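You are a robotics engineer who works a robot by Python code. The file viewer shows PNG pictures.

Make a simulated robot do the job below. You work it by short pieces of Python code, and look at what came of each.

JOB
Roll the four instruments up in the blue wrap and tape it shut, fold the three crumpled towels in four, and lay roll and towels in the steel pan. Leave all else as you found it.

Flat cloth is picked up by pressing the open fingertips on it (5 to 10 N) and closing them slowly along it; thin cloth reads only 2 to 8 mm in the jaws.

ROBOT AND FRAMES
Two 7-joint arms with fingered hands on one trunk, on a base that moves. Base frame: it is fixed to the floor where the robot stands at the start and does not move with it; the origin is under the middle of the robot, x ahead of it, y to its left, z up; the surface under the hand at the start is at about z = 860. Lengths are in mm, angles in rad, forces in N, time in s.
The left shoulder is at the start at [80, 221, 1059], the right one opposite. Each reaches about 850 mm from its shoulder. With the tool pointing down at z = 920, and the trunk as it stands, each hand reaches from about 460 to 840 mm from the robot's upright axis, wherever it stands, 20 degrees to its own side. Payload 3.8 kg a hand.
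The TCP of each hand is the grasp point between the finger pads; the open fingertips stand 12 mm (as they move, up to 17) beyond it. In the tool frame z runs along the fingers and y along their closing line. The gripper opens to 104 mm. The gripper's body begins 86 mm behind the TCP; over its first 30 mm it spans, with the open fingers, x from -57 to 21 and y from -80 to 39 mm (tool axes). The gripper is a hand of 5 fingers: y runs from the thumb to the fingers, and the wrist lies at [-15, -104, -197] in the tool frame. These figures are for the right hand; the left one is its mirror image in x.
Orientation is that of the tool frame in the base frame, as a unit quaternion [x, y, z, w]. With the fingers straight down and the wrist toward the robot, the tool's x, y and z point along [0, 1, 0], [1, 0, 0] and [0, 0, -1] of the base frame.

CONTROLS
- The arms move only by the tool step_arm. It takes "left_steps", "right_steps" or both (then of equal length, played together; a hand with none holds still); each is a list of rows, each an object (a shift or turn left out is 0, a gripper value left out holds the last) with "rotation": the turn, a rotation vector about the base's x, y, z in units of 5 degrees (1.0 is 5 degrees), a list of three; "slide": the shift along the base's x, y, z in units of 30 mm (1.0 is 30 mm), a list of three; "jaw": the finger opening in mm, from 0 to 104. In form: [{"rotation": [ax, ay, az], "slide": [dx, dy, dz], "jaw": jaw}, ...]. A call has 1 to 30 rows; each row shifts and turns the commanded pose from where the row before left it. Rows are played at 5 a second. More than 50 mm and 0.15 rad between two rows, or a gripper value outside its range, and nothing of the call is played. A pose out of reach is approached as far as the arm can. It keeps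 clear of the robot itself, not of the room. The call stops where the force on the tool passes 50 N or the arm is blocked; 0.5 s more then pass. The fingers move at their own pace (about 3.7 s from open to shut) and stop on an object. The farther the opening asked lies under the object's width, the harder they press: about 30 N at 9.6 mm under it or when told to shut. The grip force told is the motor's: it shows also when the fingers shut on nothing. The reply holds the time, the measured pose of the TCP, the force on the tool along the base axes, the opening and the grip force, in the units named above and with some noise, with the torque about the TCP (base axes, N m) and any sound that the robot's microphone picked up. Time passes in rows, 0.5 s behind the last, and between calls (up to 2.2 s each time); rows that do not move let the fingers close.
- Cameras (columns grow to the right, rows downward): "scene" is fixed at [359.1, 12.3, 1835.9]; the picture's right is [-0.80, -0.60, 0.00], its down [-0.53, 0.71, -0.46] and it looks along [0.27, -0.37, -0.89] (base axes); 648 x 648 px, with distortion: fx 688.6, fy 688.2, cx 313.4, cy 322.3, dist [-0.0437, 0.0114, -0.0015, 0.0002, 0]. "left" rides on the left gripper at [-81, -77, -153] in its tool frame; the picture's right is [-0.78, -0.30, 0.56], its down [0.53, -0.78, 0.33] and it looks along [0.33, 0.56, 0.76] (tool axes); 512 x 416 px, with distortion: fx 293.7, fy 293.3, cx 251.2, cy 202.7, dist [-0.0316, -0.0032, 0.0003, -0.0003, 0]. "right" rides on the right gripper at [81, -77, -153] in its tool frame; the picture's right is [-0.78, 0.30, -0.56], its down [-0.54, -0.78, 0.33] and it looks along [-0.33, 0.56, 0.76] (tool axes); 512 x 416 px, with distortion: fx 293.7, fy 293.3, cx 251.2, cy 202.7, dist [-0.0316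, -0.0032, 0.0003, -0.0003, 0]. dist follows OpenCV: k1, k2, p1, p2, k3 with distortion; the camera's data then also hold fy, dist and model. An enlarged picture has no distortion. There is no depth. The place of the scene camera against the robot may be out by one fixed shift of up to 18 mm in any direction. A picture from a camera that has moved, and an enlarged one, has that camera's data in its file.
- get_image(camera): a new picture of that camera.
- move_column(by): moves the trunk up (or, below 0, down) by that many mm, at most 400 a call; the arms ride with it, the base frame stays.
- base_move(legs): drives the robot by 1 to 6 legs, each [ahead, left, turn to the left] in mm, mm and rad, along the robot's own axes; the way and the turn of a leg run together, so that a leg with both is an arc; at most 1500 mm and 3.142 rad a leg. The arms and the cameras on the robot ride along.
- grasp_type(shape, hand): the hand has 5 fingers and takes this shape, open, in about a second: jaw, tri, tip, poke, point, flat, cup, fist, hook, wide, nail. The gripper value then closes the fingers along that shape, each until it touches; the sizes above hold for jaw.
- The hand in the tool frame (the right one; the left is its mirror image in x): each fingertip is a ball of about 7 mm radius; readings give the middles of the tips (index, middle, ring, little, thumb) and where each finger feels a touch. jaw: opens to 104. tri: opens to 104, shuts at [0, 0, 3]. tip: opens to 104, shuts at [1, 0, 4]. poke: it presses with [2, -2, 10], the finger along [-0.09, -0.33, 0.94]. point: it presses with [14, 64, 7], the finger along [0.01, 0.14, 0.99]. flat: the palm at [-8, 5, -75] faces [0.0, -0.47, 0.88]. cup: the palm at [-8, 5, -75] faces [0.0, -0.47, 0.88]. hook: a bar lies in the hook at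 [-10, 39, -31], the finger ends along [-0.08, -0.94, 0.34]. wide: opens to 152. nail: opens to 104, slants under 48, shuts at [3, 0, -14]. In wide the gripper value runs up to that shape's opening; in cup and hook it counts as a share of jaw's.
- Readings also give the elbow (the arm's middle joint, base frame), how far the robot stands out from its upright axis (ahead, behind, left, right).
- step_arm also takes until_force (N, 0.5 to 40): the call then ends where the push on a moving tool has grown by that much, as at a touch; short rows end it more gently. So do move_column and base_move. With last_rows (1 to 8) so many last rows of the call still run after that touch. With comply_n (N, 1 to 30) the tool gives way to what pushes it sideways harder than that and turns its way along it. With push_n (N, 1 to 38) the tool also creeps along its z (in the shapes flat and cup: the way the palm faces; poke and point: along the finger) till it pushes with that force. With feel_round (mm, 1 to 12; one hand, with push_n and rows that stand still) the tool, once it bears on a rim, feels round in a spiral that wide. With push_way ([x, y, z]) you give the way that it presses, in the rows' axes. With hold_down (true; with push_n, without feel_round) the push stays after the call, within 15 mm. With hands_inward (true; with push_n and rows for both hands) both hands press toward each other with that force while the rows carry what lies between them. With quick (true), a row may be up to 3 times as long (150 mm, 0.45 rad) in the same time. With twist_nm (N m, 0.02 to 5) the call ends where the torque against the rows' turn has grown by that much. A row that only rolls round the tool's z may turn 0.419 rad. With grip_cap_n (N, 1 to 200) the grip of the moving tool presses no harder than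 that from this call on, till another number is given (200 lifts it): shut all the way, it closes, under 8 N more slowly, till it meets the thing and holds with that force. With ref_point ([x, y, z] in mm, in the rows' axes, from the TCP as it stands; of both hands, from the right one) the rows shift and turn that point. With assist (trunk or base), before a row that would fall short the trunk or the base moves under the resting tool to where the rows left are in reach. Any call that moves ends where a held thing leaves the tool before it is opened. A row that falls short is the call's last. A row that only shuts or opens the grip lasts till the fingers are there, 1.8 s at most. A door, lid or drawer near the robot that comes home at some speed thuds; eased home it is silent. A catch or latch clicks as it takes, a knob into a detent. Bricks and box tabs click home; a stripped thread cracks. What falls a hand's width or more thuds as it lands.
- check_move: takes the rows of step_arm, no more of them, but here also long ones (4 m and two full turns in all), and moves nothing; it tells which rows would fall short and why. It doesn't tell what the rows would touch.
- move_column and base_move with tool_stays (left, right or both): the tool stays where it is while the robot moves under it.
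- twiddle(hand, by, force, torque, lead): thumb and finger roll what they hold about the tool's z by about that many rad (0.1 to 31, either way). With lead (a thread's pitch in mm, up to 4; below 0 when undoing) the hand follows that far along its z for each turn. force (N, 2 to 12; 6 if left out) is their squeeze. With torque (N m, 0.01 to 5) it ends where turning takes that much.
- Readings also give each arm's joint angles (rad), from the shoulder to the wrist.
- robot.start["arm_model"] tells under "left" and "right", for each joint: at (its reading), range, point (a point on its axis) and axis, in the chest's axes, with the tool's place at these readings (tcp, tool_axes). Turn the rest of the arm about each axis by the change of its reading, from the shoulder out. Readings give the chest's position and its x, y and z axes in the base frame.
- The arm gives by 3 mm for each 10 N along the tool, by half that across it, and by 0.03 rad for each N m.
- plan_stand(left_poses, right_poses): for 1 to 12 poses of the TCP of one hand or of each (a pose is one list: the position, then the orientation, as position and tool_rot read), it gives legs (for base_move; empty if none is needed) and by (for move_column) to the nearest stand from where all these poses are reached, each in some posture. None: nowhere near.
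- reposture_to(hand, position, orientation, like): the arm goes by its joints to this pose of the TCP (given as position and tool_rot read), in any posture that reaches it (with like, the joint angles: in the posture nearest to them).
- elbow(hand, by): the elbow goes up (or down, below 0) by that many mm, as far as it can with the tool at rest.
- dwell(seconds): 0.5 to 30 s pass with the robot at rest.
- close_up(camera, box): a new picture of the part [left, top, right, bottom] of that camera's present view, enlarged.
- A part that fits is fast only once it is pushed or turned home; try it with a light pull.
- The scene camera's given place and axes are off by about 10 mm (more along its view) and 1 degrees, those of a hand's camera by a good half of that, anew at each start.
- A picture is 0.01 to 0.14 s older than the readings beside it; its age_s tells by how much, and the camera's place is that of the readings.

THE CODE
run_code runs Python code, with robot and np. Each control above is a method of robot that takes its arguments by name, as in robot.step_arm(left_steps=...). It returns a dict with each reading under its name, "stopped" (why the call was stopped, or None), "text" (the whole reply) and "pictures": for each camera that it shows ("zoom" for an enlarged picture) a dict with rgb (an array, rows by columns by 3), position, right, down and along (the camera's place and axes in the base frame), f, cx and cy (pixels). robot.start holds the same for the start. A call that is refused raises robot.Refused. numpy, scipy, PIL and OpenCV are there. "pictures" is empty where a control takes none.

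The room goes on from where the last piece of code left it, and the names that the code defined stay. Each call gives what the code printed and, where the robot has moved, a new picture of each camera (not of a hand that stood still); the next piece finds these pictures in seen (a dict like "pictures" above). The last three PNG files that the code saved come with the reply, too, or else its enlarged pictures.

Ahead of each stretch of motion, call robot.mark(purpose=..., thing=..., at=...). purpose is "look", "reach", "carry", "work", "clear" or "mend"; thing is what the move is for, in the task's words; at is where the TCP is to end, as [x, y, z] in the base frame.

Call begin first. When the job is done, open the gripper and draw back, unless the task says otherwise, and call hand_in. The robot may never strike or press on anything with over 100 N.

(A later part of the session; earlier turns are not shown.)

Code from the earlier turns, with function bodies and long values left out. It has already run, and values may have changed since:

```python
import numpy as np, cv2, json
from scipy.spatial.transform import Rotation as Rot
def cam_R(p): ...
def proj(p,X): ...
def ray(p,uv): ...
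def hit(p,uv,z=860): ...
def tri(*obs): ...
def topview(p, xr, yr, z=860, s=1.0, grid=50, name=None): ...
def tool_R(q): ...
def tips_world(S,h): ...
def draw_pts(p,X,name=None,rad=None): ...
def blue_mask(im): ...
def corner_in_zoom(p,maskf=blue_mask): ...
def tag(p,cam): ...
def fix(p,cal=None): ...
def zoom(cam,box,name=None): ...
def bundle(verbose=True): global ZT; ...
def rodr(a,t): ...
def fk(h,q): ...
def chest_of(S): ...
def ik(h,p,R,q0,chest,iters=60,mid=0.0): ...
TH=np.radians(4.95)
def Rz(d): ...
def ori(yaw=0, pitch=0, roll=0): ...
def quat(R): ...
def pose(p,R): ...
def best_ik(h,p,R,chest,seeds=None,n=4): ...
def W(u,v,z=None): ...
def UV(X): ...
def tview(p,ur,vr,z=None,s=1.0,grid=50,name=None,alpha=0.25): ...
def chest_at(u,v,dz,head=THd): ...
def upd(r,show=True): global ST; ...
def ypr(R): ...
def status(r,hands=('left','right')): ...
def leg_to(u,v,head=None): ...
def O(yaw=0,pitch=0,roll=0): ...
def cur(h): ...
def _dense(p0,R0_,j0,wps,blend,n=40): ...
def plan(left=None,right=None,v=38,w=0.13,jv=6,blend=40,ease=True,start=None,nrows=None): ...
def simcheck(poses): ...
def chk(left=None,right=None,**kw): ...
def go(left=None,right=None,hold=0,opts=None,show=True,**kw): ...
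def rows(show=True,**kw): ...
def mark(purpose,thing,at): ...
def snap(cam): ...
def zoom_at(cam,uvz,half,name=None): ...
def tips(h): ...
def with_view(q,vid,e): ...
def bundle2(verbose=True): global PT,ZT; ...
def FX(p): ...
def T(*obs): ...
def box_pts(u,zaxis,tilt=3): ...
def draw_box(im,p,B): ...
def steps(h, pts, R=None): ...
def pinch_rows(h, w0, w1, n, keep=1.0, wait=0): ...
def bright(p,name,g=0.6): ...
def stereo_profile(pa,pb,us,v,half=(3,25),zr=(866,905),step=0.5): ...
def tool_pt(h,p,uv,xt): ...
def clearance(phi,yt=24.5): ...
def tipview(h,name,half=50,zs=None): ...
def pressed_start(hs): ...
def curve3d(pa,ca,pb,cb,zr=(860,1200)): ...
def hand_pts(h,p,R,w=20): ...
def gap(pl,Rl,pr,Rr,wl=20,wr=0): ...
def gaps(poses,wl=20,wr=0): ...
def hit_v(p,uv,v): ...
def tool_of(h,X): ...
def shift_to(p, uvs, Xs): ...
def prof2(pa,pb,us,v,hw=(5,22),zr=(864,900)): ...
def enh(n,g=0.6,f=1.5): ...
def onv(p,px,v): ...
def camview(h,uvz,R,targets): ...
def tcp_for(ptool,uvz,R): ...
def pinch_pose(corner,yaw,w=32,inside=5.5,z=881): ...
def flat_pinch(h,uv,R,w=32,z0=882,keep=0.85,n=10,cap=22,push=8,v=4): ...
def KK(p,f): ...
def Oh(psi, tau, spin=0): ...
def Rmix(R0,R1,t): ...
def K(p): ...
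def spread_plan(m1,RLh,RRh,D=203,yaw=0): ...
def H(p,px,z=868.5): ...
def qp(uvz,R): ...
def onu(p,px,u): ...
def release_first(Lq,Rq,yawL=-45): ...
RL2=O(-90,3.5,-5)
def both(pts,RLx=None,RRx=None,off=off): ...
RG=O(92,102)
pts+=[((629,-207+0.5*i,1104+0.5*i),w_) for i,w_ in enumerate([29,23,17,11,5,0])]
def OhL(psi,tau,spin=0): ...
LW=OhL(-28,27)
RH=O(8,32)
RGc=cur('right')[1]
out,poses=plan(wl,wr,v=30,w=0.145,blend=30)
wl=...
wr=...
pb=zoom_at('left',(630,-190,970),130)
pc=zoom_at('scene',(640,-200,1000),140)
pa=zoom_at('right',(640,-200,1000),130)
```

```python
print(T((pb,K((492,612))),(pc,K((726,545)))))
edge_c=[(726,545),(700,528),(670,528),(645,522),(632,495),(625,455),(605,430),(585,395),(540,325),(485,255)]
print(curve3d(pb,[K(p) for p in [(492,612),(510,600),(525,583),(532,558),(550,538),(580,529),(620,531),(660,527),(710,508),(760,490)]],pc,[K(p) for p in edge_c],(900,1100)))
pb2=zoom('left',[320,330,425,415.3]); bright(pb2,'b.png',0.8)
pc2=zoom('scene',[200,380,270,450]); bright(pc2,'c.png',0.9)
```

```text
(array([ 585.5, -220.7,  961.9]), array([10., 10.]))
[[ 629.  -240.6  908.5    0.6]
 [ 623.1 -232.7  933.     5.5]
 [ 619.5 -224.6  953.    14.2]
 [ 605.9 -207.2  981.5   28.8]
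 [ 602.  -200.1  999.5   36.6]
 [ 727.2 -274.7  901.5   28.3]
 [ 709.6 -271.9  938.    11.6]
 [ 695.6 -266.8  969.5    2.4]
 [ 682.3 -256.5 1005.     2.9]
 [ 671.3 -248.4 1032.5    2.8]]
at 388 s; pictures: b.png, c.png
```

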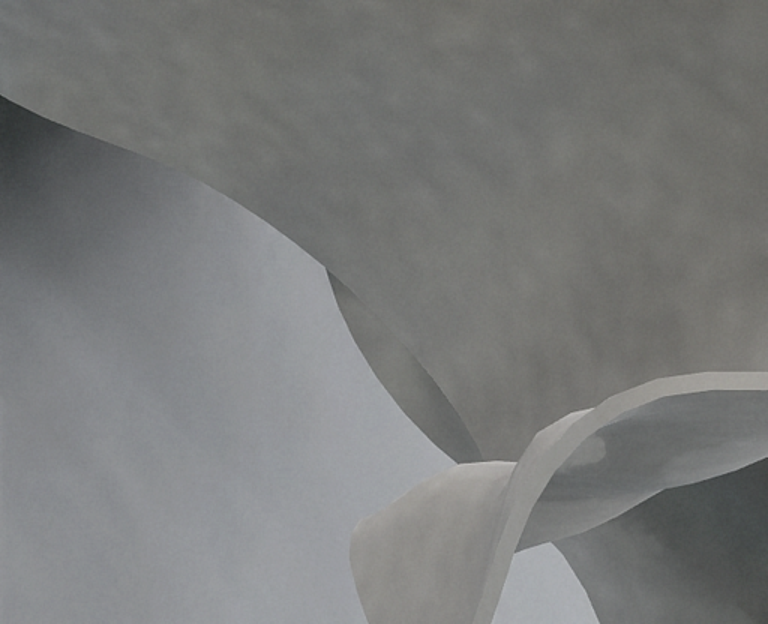

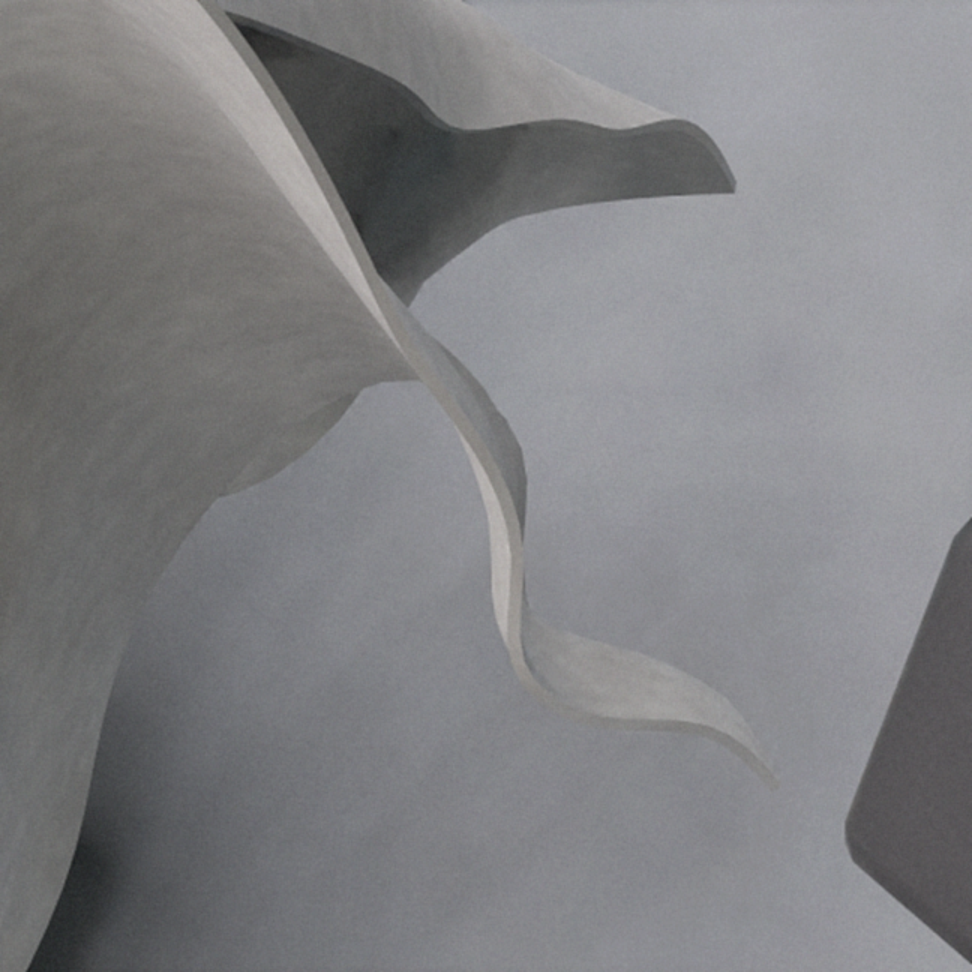

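```python
P0=W(655,-222,1168)
for px in [(778,785),(700,728),(560,705),(515,650),(735,190)]:
    print(px,[(z,H(pc2,K(px),z).tolist(),round(np.linalg.norm(hit(fix(pc2),K(px),z)-P0))) for z in (930,945,960,975,990)])
edge_c=[(778,785),(740,748),(700,728),(600,720),(560,705),(520,675),(512,630),(515,530),(470,430),(410,350),(300,140),(220,10)]
print(curve3d(pb2,[K(p) for p in [(487,620),(505,540),(530,485),(570,430),(620,397),(700,381),(765,380)]],pc2,[K(p) for p in edge_c],(930,1060)))
pl=snap('left'); print([np.round(proj(fix(pl),hit(fix(pc2),K((778,785)),z))) for z in (930,945,960,975)])
```

```text
(778, 785) [(930, [591.6, -230.2], 246), (945, [587.8, -226.6], 233), (960, [584.0, -223.1], 220), (975, [580.2, -219.6], 207), (990, [576.4, -216.0], 195)]
(700, 728) [(930, [601.5, -231.1], 244), (945, [597.6, -227.5], 230), (960, [593.6, -224.0], 217), (975, [589.7, -220.4], 204), (990, [585.7, -216.9], 191)]
(560, 705) [(930, [614.9, -225.8], 241), (945, [610.8, -222.4], 227), (960, [606.6, -218.9], 214), (975, [602.4, -215.4], 200), (990, [598.2, -212.0], 187)]
(515, 650) [(930, [622.0, -228.3], 240), (945, [617.8, -224.8], 226), (960, [613.5, -221.3], 212), (975, [609.2, -217.8], 198), (990, [604.9, -214.3], 185)]
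(735, 190) [(930, [630.5, -281.1], 246), (945, [626.1, -276.7], 231), (960, [621.7, -272.4], 217), (975, [617.3, -268.0], 202), (990, [612.8, -263.6], 188)]
[[ 590.  -216.1  986.     1. ]
 [ 593.6 -212.9  990.     0.7]
 [ 612.2 -222.3  976.5    0.4]
 [ 601.  -210.9  996.5    0.2]
 [ 599.1 -208.2 1005.     6.2]
 [ 596.2 -206.7 1015.     1.3]
 [ 681.7 -265.8  945.     0.3]]
[array([343., 443.]), array([352., 442.]), array([361., 440.]), array([372., 438.])]
at 388 s; pictures: none, as the robot has not moved
```

```python
LG=OhL(-12,24)
wl=[((556,-150,975),Rmix(LW,LG,0.5),None),((552,-214,965),LG,46)]
chk(wl+[((600,-224,955),LG,46)],None,v=24); out,poses=plan(wl+[((600,-224,955),LG,46)],None,v=24); print(gaps(poses,46,2))
```

```text
sim left err 0.0 margin 0.17 q [ 0.06 -0.07 -0.84  1.85 -1.22 -1.44  2.48] elbow [179. -52. 944.]
 rows 8
every row is in reach
left fingertips at the last pose, as now bent (base frame): [[627.0, -144.0, 960.0], [620.0, -142.0, 944.0], [610.0, -140.0, 930.0], [593.0, -136.0, 921.0], [615.0, -202.0, 955.0]]
[82, 83, 92, 103, 99, 99, 102, 105, 105]
at 388 s; pictures: scene
```

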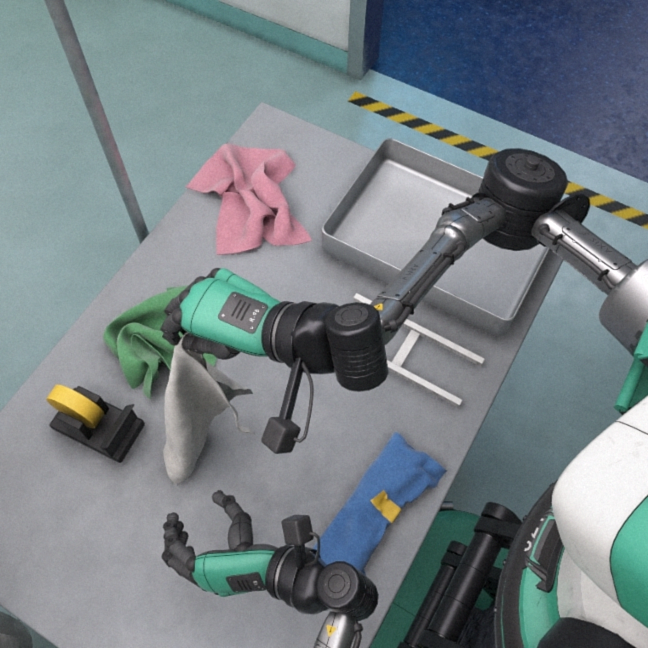

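```python
mark('reach','white towel',(600,-224,955))
r=go(wl,None,v=24)
pb=zoom_at('left',(595,-222,960),65); bright(pb,'b.png',0.75)
pc=zoom_at('scene',(590,-222,960),60); bright(pc,'c.png',0.9)
print(tips('left'))
```

```text
t 390.3 stopped: None
  left uvz [ 552.  -214.2  965.9] ypr [ 78.    0.1 -66.4] F [1.2, 0.9, -1.8] w 45.6 gf 0.0 q [ 0.35  0.22 -1.2   2.   -0.95 -1.86  2.65]
  extra {"left joints allow a turn about the tool's z of": [6.283, -0.873]}
[[ 563.6 -186.5  969.6]
 [ 556.7 -184.1  953.4]
 [ 548.  -182.3  940.2]
 [ 530.7 -176.2  931.5]
 [ 547.2 -243.3  965. ]]
at 390 s; pictures: scene, left, b.png, c.png
```

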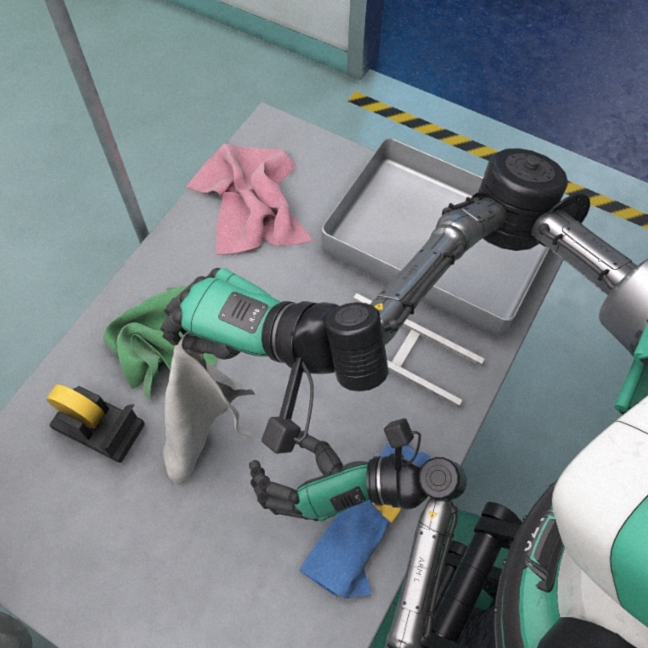

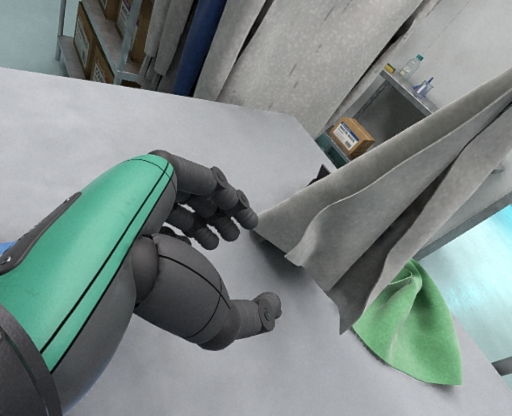

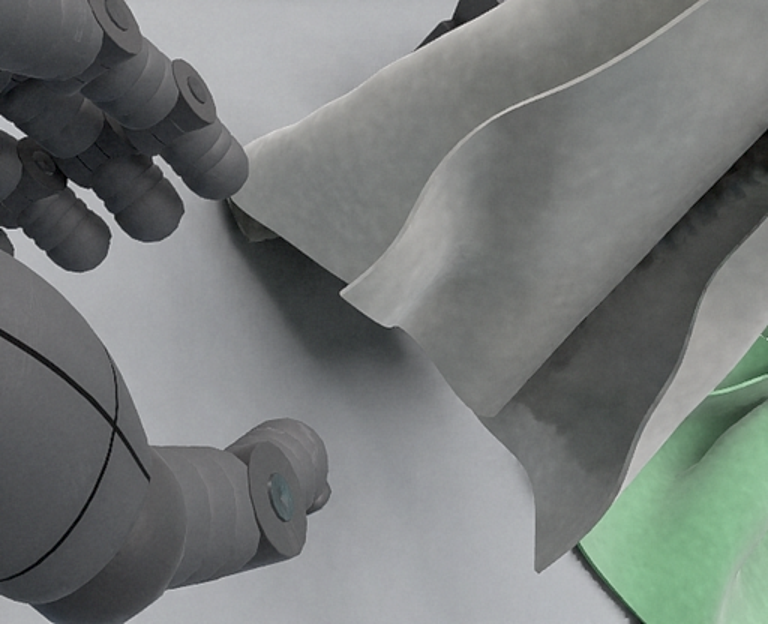

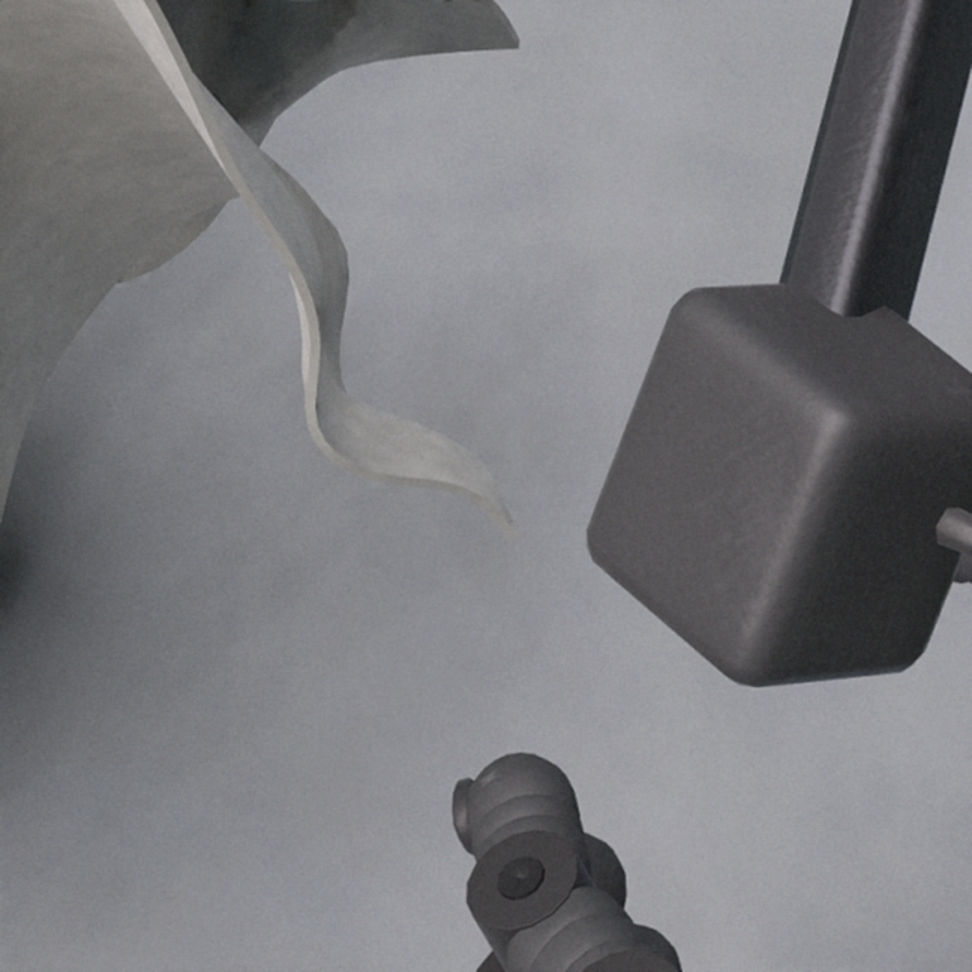

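```python
print('corner',T((pb,K((341,292))),(pc,K((517,538)))))
print('index',T((pb,K((213,163))),(pc,K((522,805)))),tips('left')[0])
print('other corner',T((pb,K((538,572))),(pc,K((518,47)))))
edge_c=[(517,538),(490,502),(450,486),(390,478),(345,465),(318,435),(310,390),(310,320),(285,255),(240,190)]
print(curve3d(pb,[K(p) for p in [(341,292),(375,262),(405,222),(435,172),(480,127),(530,101),(600,70)]],pc,[K(p) for p in edge_c],(930,1060)))
e3=[(517,538),(490,470),(440,432),(390,412),(350,395),(340,350),(347,260)]
print(curve3d(pb,[K(p) for p in [(365,311),(390,326),(410,333),(440,375),(480,416)]],pc,[K(p) for p in e3],(900,1000)))
```

```text
corner (array([ 582.1, -217.6,  964.4]), array([0.4, 0.4]))
index (array([ 561.1, -188.1,  972.1]), array([0., 0.])) [ 563.6 -186.5  969.6]
other corner (array([ 627.4, -281.6,  931.4]), array([0.3, 0.3]))
[[ 582.9 -217.8  964.     0.1]
 [ 585.  -217.3  974.     0.4]
 [ 590.5 -213.7  981.5    0.1]
 [ 595.1 -208.8  991.     0.3]
 [ 599.7 -206.9 1002.5    0.5]
 [ 601.5 -209.4 1013.5    2.1]
 [ 602.8 -213.6 1027.5    0.4]]
[[ 588.4 -222.4  962.     0.9]
 [ 599.  -225.5  956.5    0.8]
 [ 613.5 -226.1  948.     0.4]
 [ 623.6 -235.8  940.5    1. ]
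 [ 630.  -247.6  939.    25.4]]
at 390 s; pictures: none, as the robot has not moved
```

```python
mark('reach','white towel',(601,-217,968))
pts=[((562,-214.5,966),None),((578,-215.5,967),42),((592,-216.5,967.5),36),((600,-217,968),30),((601,-217,968),24)]+[((601,-217,968),w_) for w_ in (18,12,6,0)]
r=rows(left_steps=steps('left',pts,LG)+[{}],grip_cap_n=20)
pb=zoom_at('left',(600,-217,968),55); bright(pb,'b.png',0.75)
pc=zoom_at('scene',(600,-217,968),60); bright(pc,'c.png',0.9)
print(tips('left'))
```

```text
t 394.6 stopped: None
  left uvz [ 601.1 -216.9  967.3] ypr [ 78.1  -0.2 -66. ] F [1.3, 0.7, -1.5] w 4.3 gf 20.0 q [ 0.39  0.17 -1.09  1.89 -0.89 -1.75  2.62]
  extra {'left_mean force': [1.19, 0.57, -1.44], 'right_mean force': [-0.25, -0.45, -0.86], "left joints allow a turn about the tool's z of": [6.283, -1.047]}
[[ 609.9 -207.6  971.7]
 [ 600.7 -208.8  956.6]
 [ 591.6 -210.2  941. ]
 [ 575.1 -204.5  932.8]
 [ 601.5 -220.3  968.1]]
at 395 s; pictures: scene, left, b.png, c.png
```

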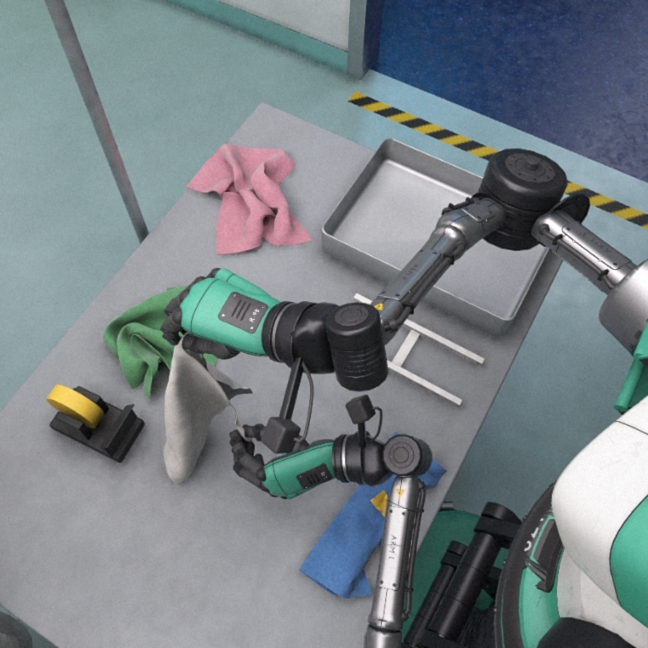

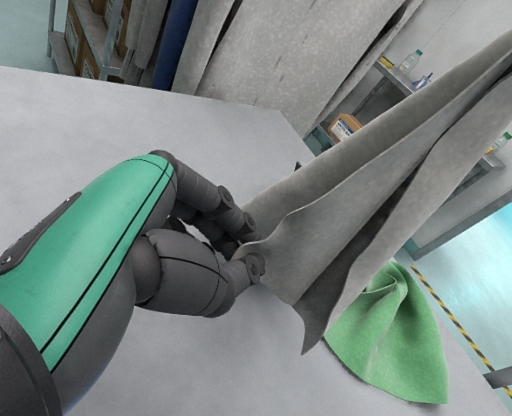

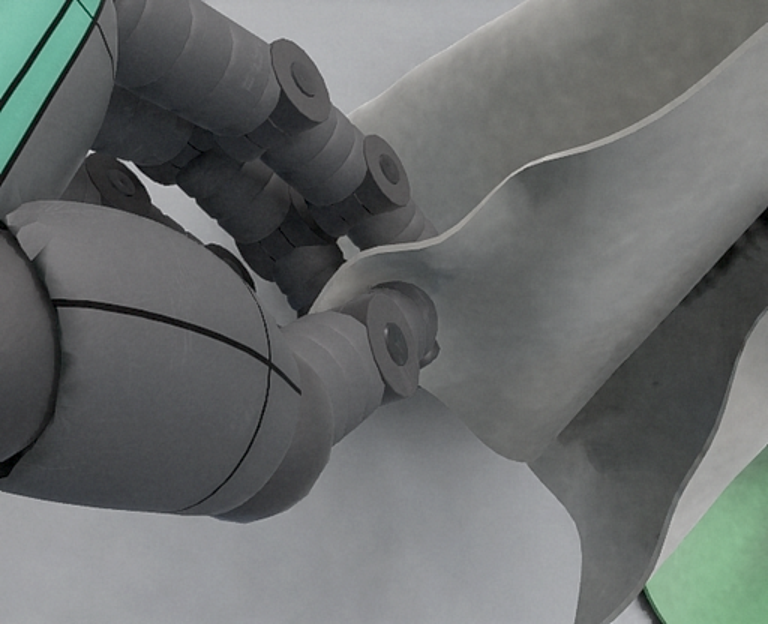

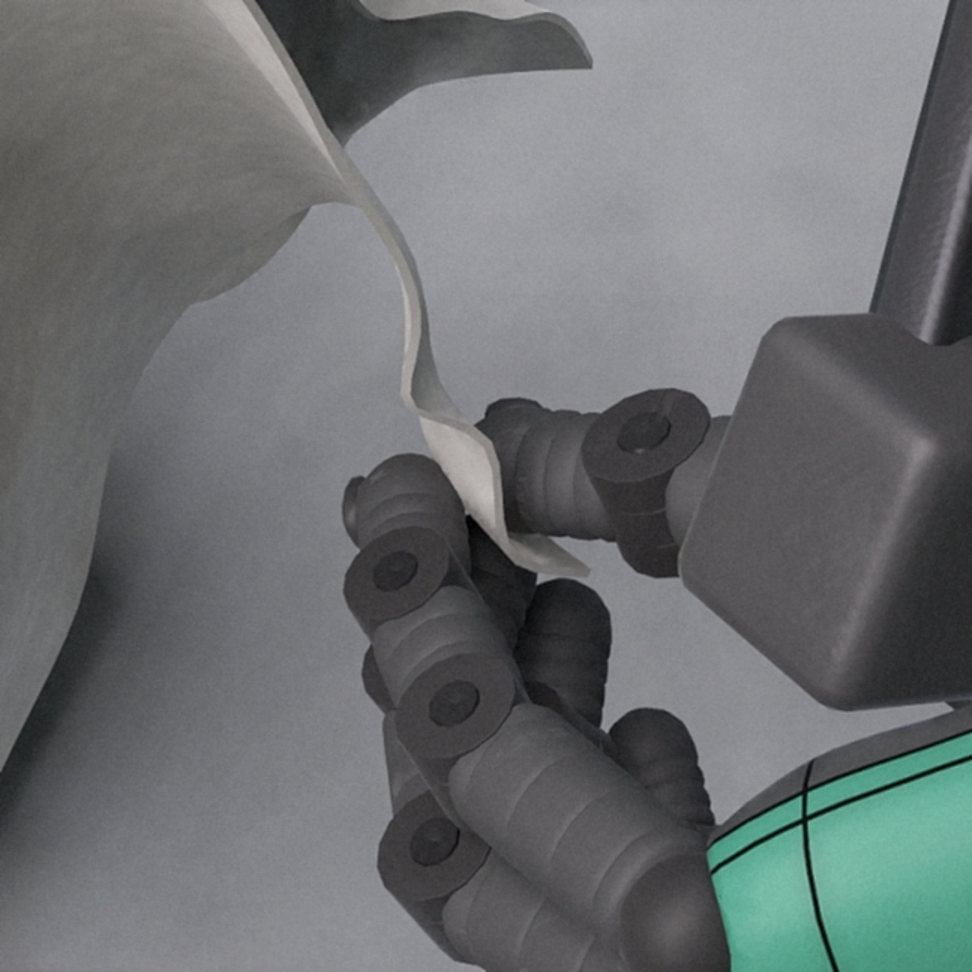

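```python
RLh=O(-16,28,4); RRh=O(16,28,-4)
wl,wr=spread_plan((556,-95,1138),RLh,RRh,D=220)
for a,b in zip(wl,wr): print(a[0].round(),b[0].round())
wl=[(a,b,None) for a,b in wl]; wr=[(a,b,None) for a,b in wr]
out,poses=plan(wl,wr,v=30); print(gaps(poses,4,2)); print([round(np.linalg.norm(a-b)) for a,b in zip(poses['left'][0],poses['right'][0])]); chk(wl,wr,v=30)
```

```text
[ 591. -146. 1005.] [ 641. -231. 1194.]
[ 580.  -80. 1048.] [ 618. -234. 1194.]
[ 568.  -25. 1094.] [ 589. -227. 1173.]
[ 556.   15. 1138.] [ 556. -205. 1138.]
[91, 90, 90, 91, 92, 92, 82, 74, 66, 59, 55, 52, 51, 52, 58, 62]
[211, 209, 208, 209, 209, 210, 211, 211, 212, 212, 213, 214, 214, 215, 218, 220]
 sim left err 41.0 margin 0.0 q [-0.18  1.19  0.48  2.51  0.93 -1.03  0.54] elbow [ 161.  266. 1134.]
 sim right err 0.0 margin 0.16 q [ 1.66  0.56 -1.49  2.35  0.52 -1.6   1.46] elbow [ 423. -583. 1243.]
 rows 15
left hand would fall short: row 8, 9, 10, 11, 12, 13, 14, 15 (row 8: joint 4 at its end (1 is at the shoulder); short by 19.0 mm and 0.105 rad; the last pose is in reach with the trunk moved by 100.0 mm; with assist the robot looks for a place from which the rows are in reach)
left fingertips at the last pose, as now bent (base frame): [[563.0, 56.0, 1140.0], [562.0, 72.0, 1140.0], [560.0, 89.0, 1142.0], [559.0, 104.0, 1155.0], [550.0, 63.0, 1136.0]]
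right fingertips at the last pose, as now bent (base frame): [[578.0, -147.0, 1139.0], [577.0, -166.0, 1136.0], [580.0, -183.0, 1140.0], [581.0, -196.0, 1153.0], [569.0, -155.0, 1136.0]]
at 395 s; pictures: scene
```

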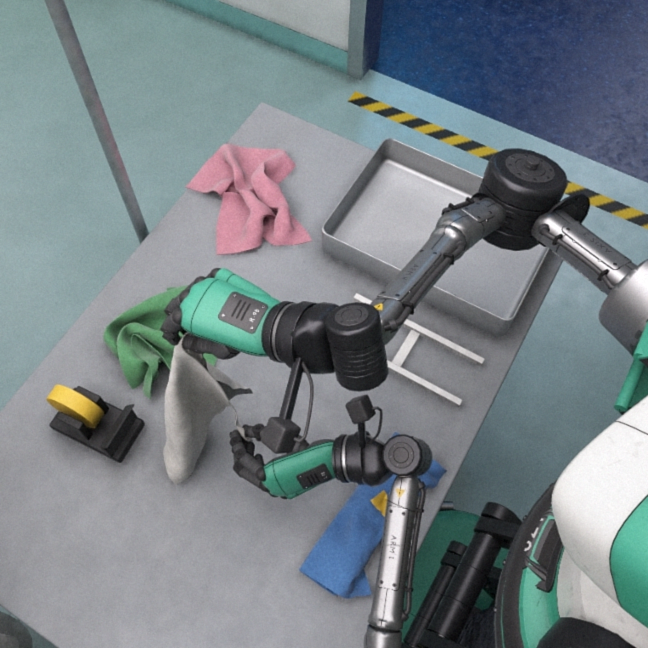

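```python
RLh=O(-28,16,3); RRh=O(16,26,-4)
def spread2(m1,RLh,RRh,D,ub=(0,0,0,0)):
    wl,wr=spread_plan(m1,RLh,RRh,D=D)
    return [(a+[u_,0,0],b,None) for (a,b),u_ in zip(wl,ub)],[(a+[u_,0,0],b,None) for (a,b),u_ in zip(wr,ub)]
wl,wr=spread2((556,-104,1138),RLh,RRh,220,(18,28,20,0))
out,poses=plan(wl,wr,v=30); print(gaps(poses,4,2)); print([round(np.linalg.norm(a-b)) for a,b in zip(poses['left'][0],poses['right'][0])]); chk(wl,wr,v=30)
```

```text
[91, 90, 90, 91, 93, 92, 84, 77, 71, 66, 63, 62, 63, 66, 70, 77, 86, 92]
[211, 210, 208, 209, 209, 210, 210, 211, 211, 212, 212, 213, 213, 214, 215, 215, 218, 220]
 sim left err 0.0 margin 0.02 q [-0.07  1.4   0.43  2.39  1.34 -1.02  0.32] elbow [ 180.  280. 1193.]
 sim right err 0.0 margin 0.16 q [ 1.66  0.6  -1.46  2.36  0.57 -1.59  1.43] elbow [ 418. -591. 1244.]
 rows 17
every row is in reach
left fingertips at the last pose, as now bent (base frame): [[562.0, 44.0, 1138.0], [565.0, 61.0, 1138.0], [568.0, 78.0, 1141.0], [572.0, 92.0, 1154.0], [551.0, 55.0, 1137.0]]
right fingertips at the last pose, as now bent (base frame): [[579.0, -156.0, 1139.0], [578.0, -175.0, 1136.0], [581.0, -191.0, 1141.0], [582.0, -205.0, 1153.0], [569.0, -164.0, 1137.0]]
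at 395 s; pictures: scene
```

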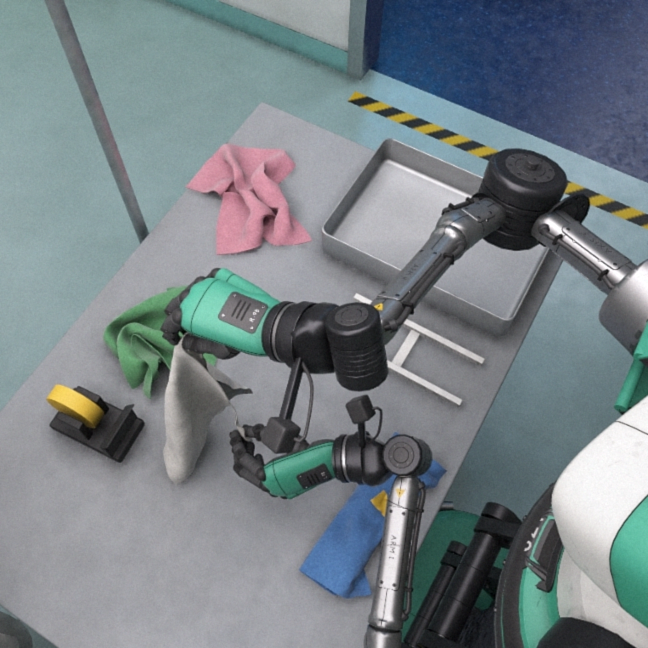

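```python
mark('work','white towel',(556,-214,1138))
r=go(wl,wr,v=30,hold=2)
pc=zoom_at('scene',(570,-105,1000),190); bright(pc,'c.png',0.9)
```

```text
t 399.1 stopped: None
  left uvz [ 556.     5.7 1138.2] ypr [-28.   15.7   3. ] F [0.3, -0.3, -0.8] w 2.0 gf 20.0 q [ 0.82  1.7  -0.54  2.38  1.45 -0.79  0.38]
  right uvz [ 555.6 -213.6 1138.6] ypr [16.  25.9 -3.8] F [-0.1, -0.1, -0.5] w 0.0 gf 19.8 q [ 1.4   0.55 -1.25  2.36  0.46 -1.69  1.25]
  extra {'left_mean force': [0.15, -0.27, -0.67], 'right_mean force': [-0.09, -0.2, -0.53], "left joints allow a turn about the tool's z of": [3.491, -2.269], "right joints allow a turn about the tool's z of": [1.396, -4.363]}
at 399 s; pictures: scene, right, left, c.png
```

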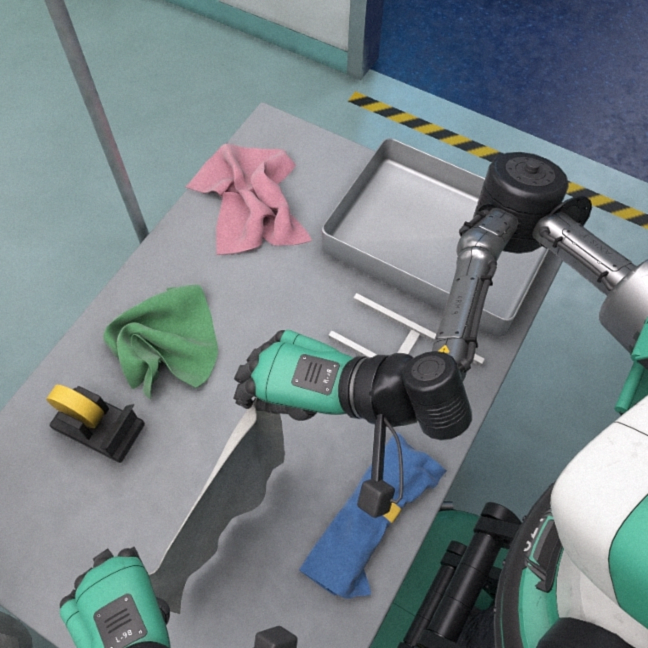

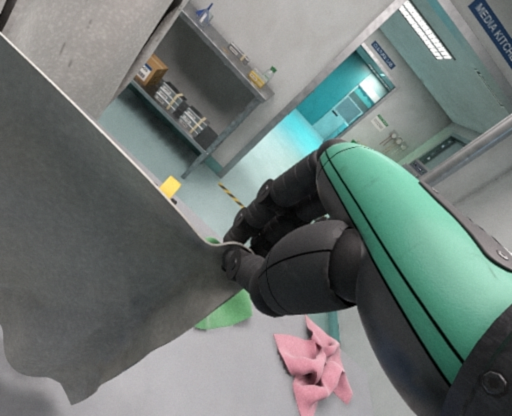

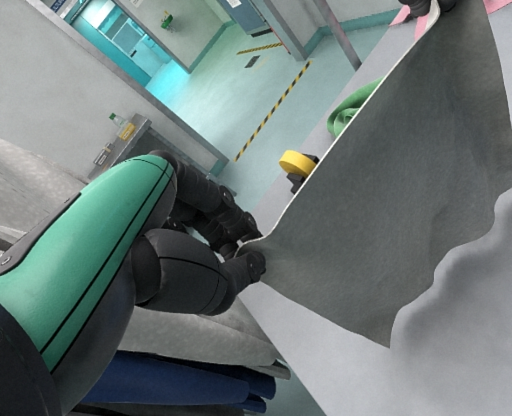

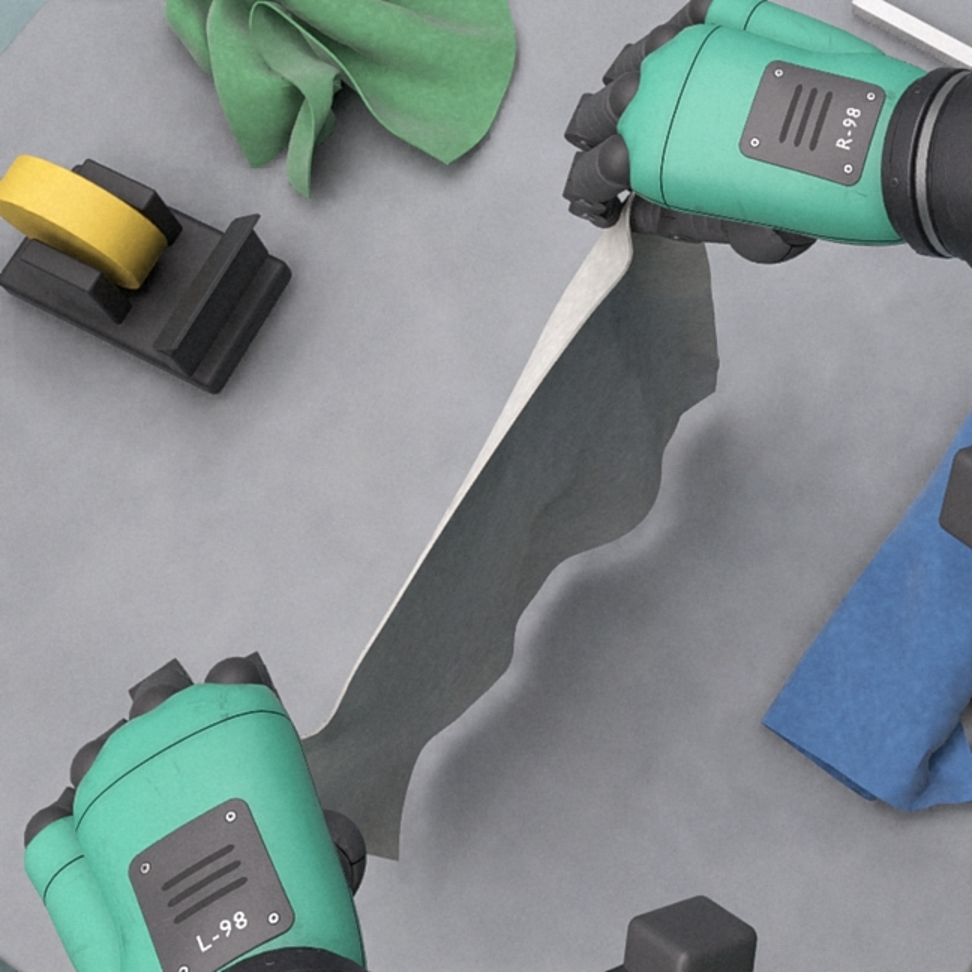

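```python
pr=snap('right'); pl=snap('left')
print(T((pr,(72,404)),(pc,K((716,392))))); print(T((pl,(390,349)),(pc,K((398,860)))))
RLf=O(-22,30,3); RRf=O(22,33,-3)
vL,vR=7,-215
lay=[(545,1126,0),(574,1100,.1),(628,1051,.2),(680,1000,.3),(662,972,.5),(626,940,.75),(598,912,.95)]
wl=[((u_,vL,z_-2),Rmix(RLh,RLf,t),None) for u_,z_,t in lay]; wr=[((u_,vR,z_),Rmix(RRh,RRf,t),None) for u_,z_,t in lay]
chk(wl,wr,v=22,blend=25)
```

```text
(array([ 548. , -228.4,  879.5]), array([1.9, 1.9]))
(array([548.9,  11.5, 911.9]), array([0.9, 0.9]))
 sim left err 0.0 margin 0.1 q [-0.11  1.25 -0.37  2.16 -0.07 -0.37  1.12] elbow [ 169.  264. 1128.]
 sim right err 0.0 margin 0.13 q [ 0.82  0.66 -1.44  2.06 -0.35 -1.06  1.37] elbow [ 335. -608. 1056.]
 rows 16
every row is in reach
left fingertips at the last pose, as now bent (base frame): [[604.0, 49.0, 912.0], [606.0, 68.0, 912.0], [605.0, 85.0, 913.0], [605.0, 99.0, 925.0], [594.0, 58.0, 908.0]]
right fingertips at the last pose, as now bent (base frame): [[621.0, -153.0, 914.0], [622.0, -172.0, 910.0], [626.0, -188.0, 913.0], [627.0, -202.0, 925.0], [612.0, -162.0, 909.0]]
at 400 s; pictures: scene
```

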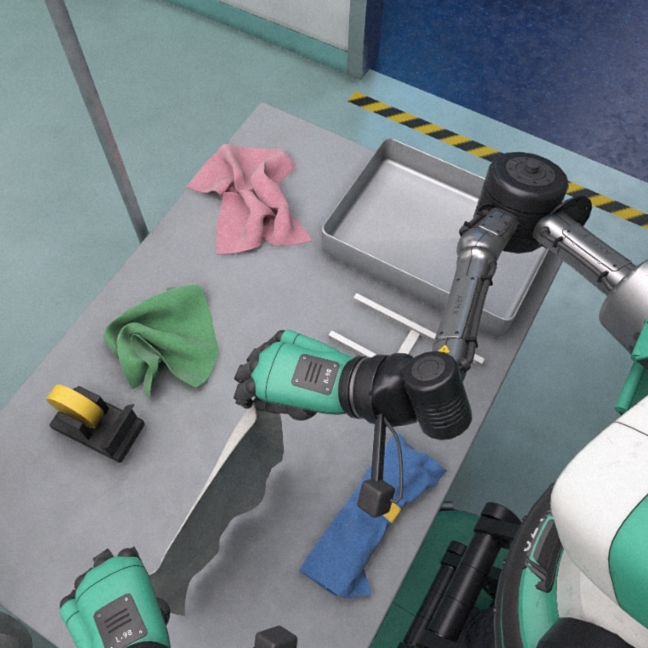

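```python
lay=[(558,1129,0),(580,1103,.1),(630,1054,.2),(682,1003,.3),(664,975,.5),(628,943,.75),(600,916,.95)]
wl=[((u_,vL,z_-3),Rmix(RLh,RLf,t),None) for u_,z_,t in lay]; wr=[((u_,vR,z_),Rmix(RRh,RRf,t),None) for u_,z_,t in lay]
mark('work','white towel',(568,-215,889))
r=go(wl,wr,v=22,blend=25)
pa=zoom_at('right',(575,-200,875),90); bright(pa,'a.png',0.75)
pb=zoom_at('left',(575,0,875),90); bright(pb,'b.png',0.75)
pc=zoom_at('scene',(610,-105,880),170); bright(pc,'c.png',0.9)
```

```text
t 403.9 stopped: None
  left uvz [600.3   6.2 913.4] ypr [-22.6  29.5   3.3] F [0.5, 0.1, -0.8] w 2.0 gf 19.8 q [-0.11  1.24 -0.37  2.16 -0.04 -0.37  1.08]
  right uvz [ 599.3 -215.   915.7] ypr [21.7 32.6 -3.2] F [-0.2, -0.3, -0.7] w 0.0 gf 20.0 q [ 0.99  0.67 -1.6   2.07 -0.32 -1.1   1.48]
  extra {"left joints allow a turn about the tool's z of": [0.349, -2.618], "right joints allow a turn about the tool's z of": [1.92, -5.934]}
at 404 s; pictures: scene, right, left, a.png, b.png, c.png
```

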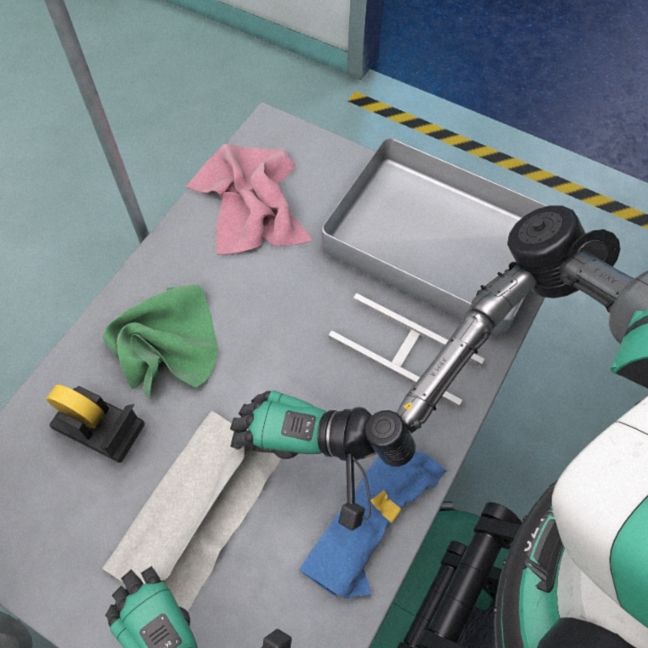

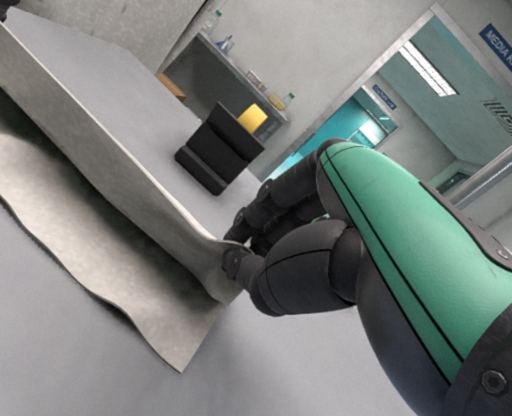

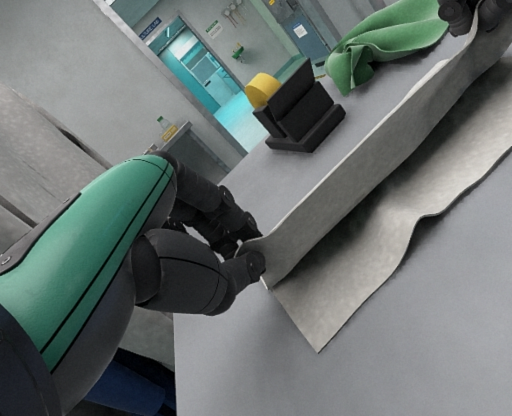

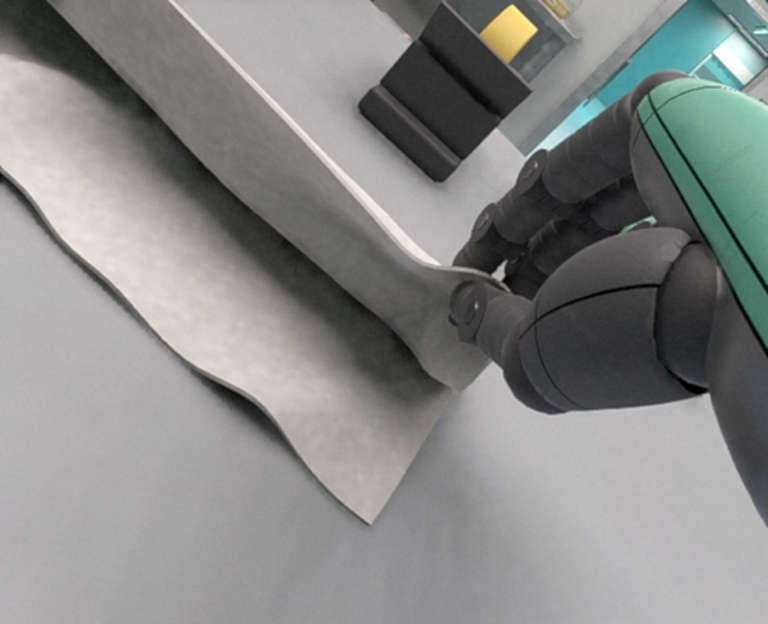

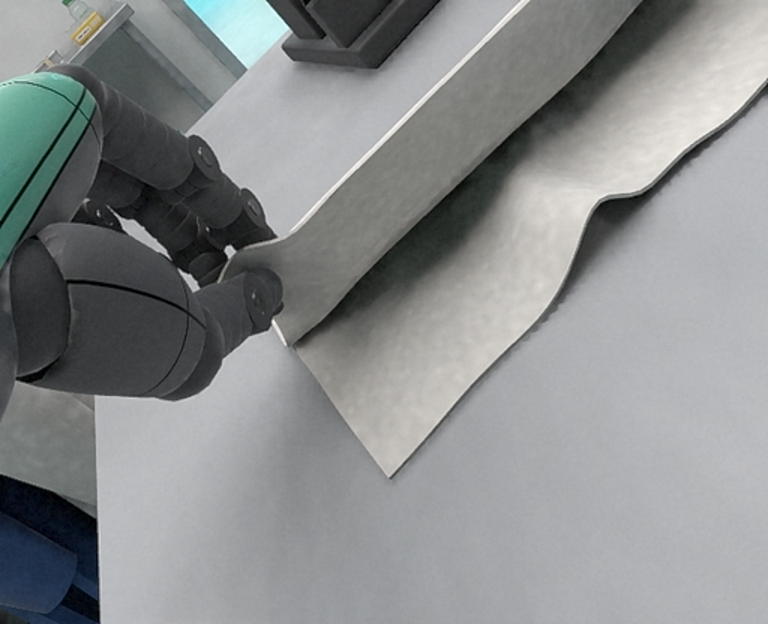

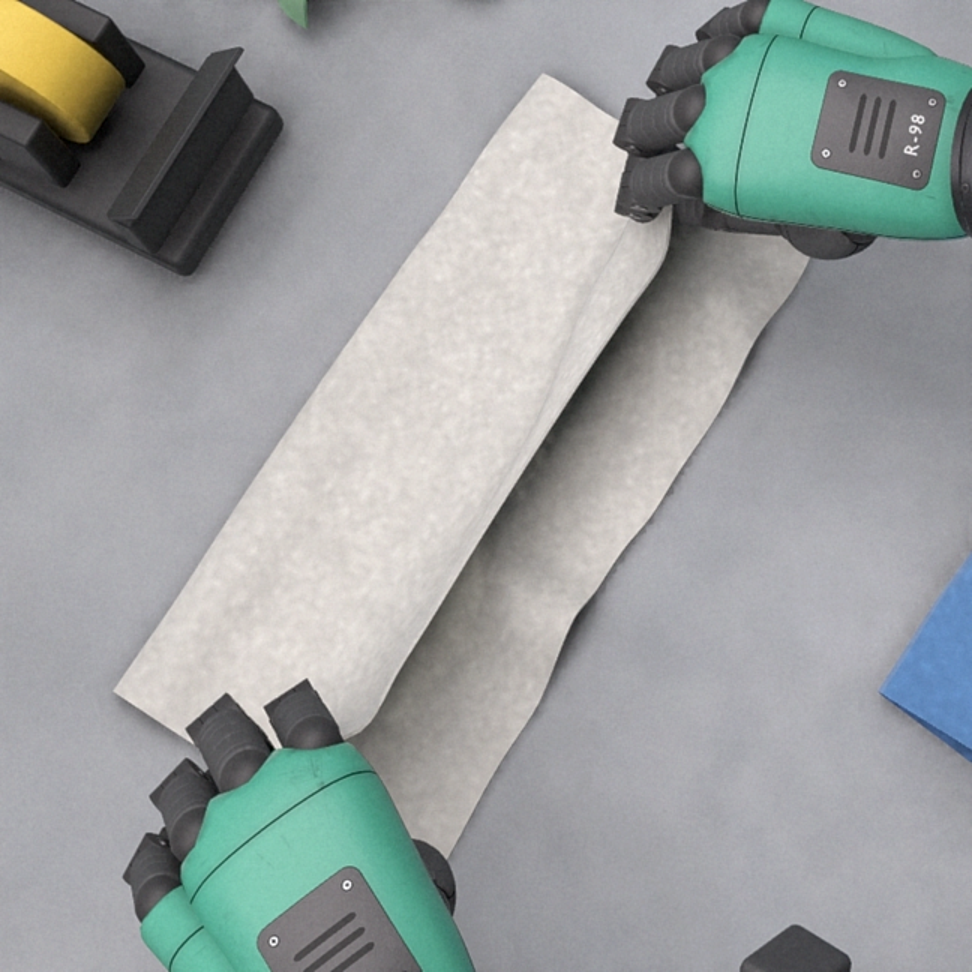

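```python
print('B right corner',H(pa,K((370,524))),[H(pa,K(p)) .tolist() for p in [(300,455),(195,368),(90,272),(410,462),(450,395)]])
print('B left corner',H(pb,K((390,477))),[H(pb,K(p)).tolist() for p in [(470,388),(540,318),(300,350)]])
print('scene B',[H(pc,K(p)).tolist() for p in [(808,262),(730,395),(640,530),(545,685),(452,850)]])
print('scene fold',[H(pc,K(p),872).tolist() for p in [(544,74),(420,240),(300,410),(114,691)]],'short edges',H(pc,K((612,117)),873),H(pc,K((190,741)),873))
print(tips('right'),tips('left'))
```

```text
B right corner [ 552.4 -233. ] [[552.9, -206.4], [549.9, -170.5], [549.0, -134.1], [578.1, -234.8], [615.6, -236.4]]
B left corner [553.3  13. ] [[555.6, -19.4], [555.8, -46.5], [620.5, 17.5]]
scene B [[557.7, -233.7], [555.4, -176.8], [556.5, -119.6], [555.2, -58.6], [551.5, 1.5]]
scene fold [[684.8, -242.9], [686.7, -164.6], [686.3, -90.3], [682.0, 21.0]] short edges [ 652.  -241.9] [648.6  20.1]
[[ 605.6 -206.   915.8]
 [ 605.7 -224.1  913. ]
 [ 608.7 -241.3  917.2]
 [ 609.5 -255.5  928.7]
 [ 596.9 -214.3  912.9]] [[608.7  -4.1 915.5]
 [612.   14.2 915.3]
 [611.7  31.4 916.1]
 [614.2  45.2 928. ]
 [598.4   5.6 911.6]]
at 404 s; pictures: none, as the robot has not moved
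```

```python
def thumb(w): return (0,-(w/2+7),3.3)
RLc=cur('left')[1]; RRc=cur('right')[1]
RLf=O(-22,32,3); RRf=O(24,33,-3); RR3=O(58,4.5,0); RL2=O(-90,3.5,-5)
tR=np.array([563,-219.5,879.]); tL=np.array([568,5,880.5])
# stage 1: finish the fold
wl1=[((584,6,896),RLf,None),(tcp_for((0,-4,3),tL,RLf),RLf,None)]
wr1=[((582,-217,897),RRf,None),(tcp_for((0,-4,3),tR+[0,0,1.5],RRf),RRf,None)]
print(wl1[-1][0],wr1[-1][0])
# stage 2
dL=np.array([np.cos(np.radians(-22)),np.sin(np.radians(-22)),0])
eL=tcp_for(thumb(20),tL,RLf)
Lh=np.array([679,-215,897.])
wl2=[(tcp_for(thumb(8),tL,RLf),RLf,8),(eL,RLf,20),(eL-dL*22+[0,0,3],RLf,22),(eL-dL*30+[0,0,26],Rmix(RLf,RL2,0.1),24),((630,-70,935),Rmix(RLf,RL2,0.65),30),((679,-190,918),RL2,32),(Lh,RL2,32)]
wr2=[]
for t,w_ in [(0,8),(0.08,16),(0.25,24),(0.5,32),(0.85,42),(1,46),(1,46)]:
    Rx=Rmix(RRf,RR3,t); wr2.append((tcp_for(thumb(w_),tR,Rx),Rx,w_))
print([np.round(p[0],1).tolist() for p in wr2])
st={'left':(W(*wl1[-1][0]),RLf),'right':(W(*wr1[-1][0]),RRf)}
out,poses=plan(wl2,wr2,v=30,blend=12,start=st); print(gaps(poses,32,46),len(out['left_steps']))
d=np.array([np.cos(np.radians(58)),np.sin(np.radians(58)),0]); Rend=np.array(wr2[-1][0])+d*0.85*23
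print(Rend, gap(W(679,-201,877),RL2,W(Rend[0],Rend[1],877),O(58,12),6,6))
chk(wl1+wl2,wr1+wr2,v=30,blend=12)
```

```text
[569.61439213   4.1784048  885.16033468] [ 564.51018198 -218.65575715  885.19111974]
[[569.7, -216.3, 887.8], [572.9, -214.2, 889.5], [576.0, -210.8, 890.2], [578.4, -205.6, 889.4], [579.3, -197.7, 886.4], [578.7, -194.4, 884.6], [578.7, -194.4, 884.6]]
[119, 117, 114, 115, 118, 130, 149, 150, 132, 112, 94, 77, 64, 52, 34, 15, 3, 20, 22, 23] 19
[ 589.07128856 -177.7772167   884.64360007] 20.841323789437723
 sim left err 0.0 margin 0.27 q [ 1.16  0.3  -1.13  0.95  1.71 -1.25 -1.12] elbow [ 420.   52. 1115.]
 sim right err 0.0 margin 0.42 q [ 1.11  0.62 -1.44  1.82  0.95 -0.79  0.25] elbow [ 382. -597. 1109.]
 rows 20
every row is in reach
left fingertips at the last pose, as now bent (base frame): [[689.0, -167.0, 894.0], [707.0, -161.0, 893.0], [723.0, -156.0, 894.0], [738.0, -156.0, 905.0], [694.0, -153.0, 896.0]]
right fingertips at the last pose, as now bent (base frame): [[593.0, -133.0, 882.0], [604.0, -148.0, 881.0], [619.0, -157.0, 885.0], [632.0, -162.0, 897.0], [591.0, -146.0, 884.0]]
at 404 s; pictures: scene
```

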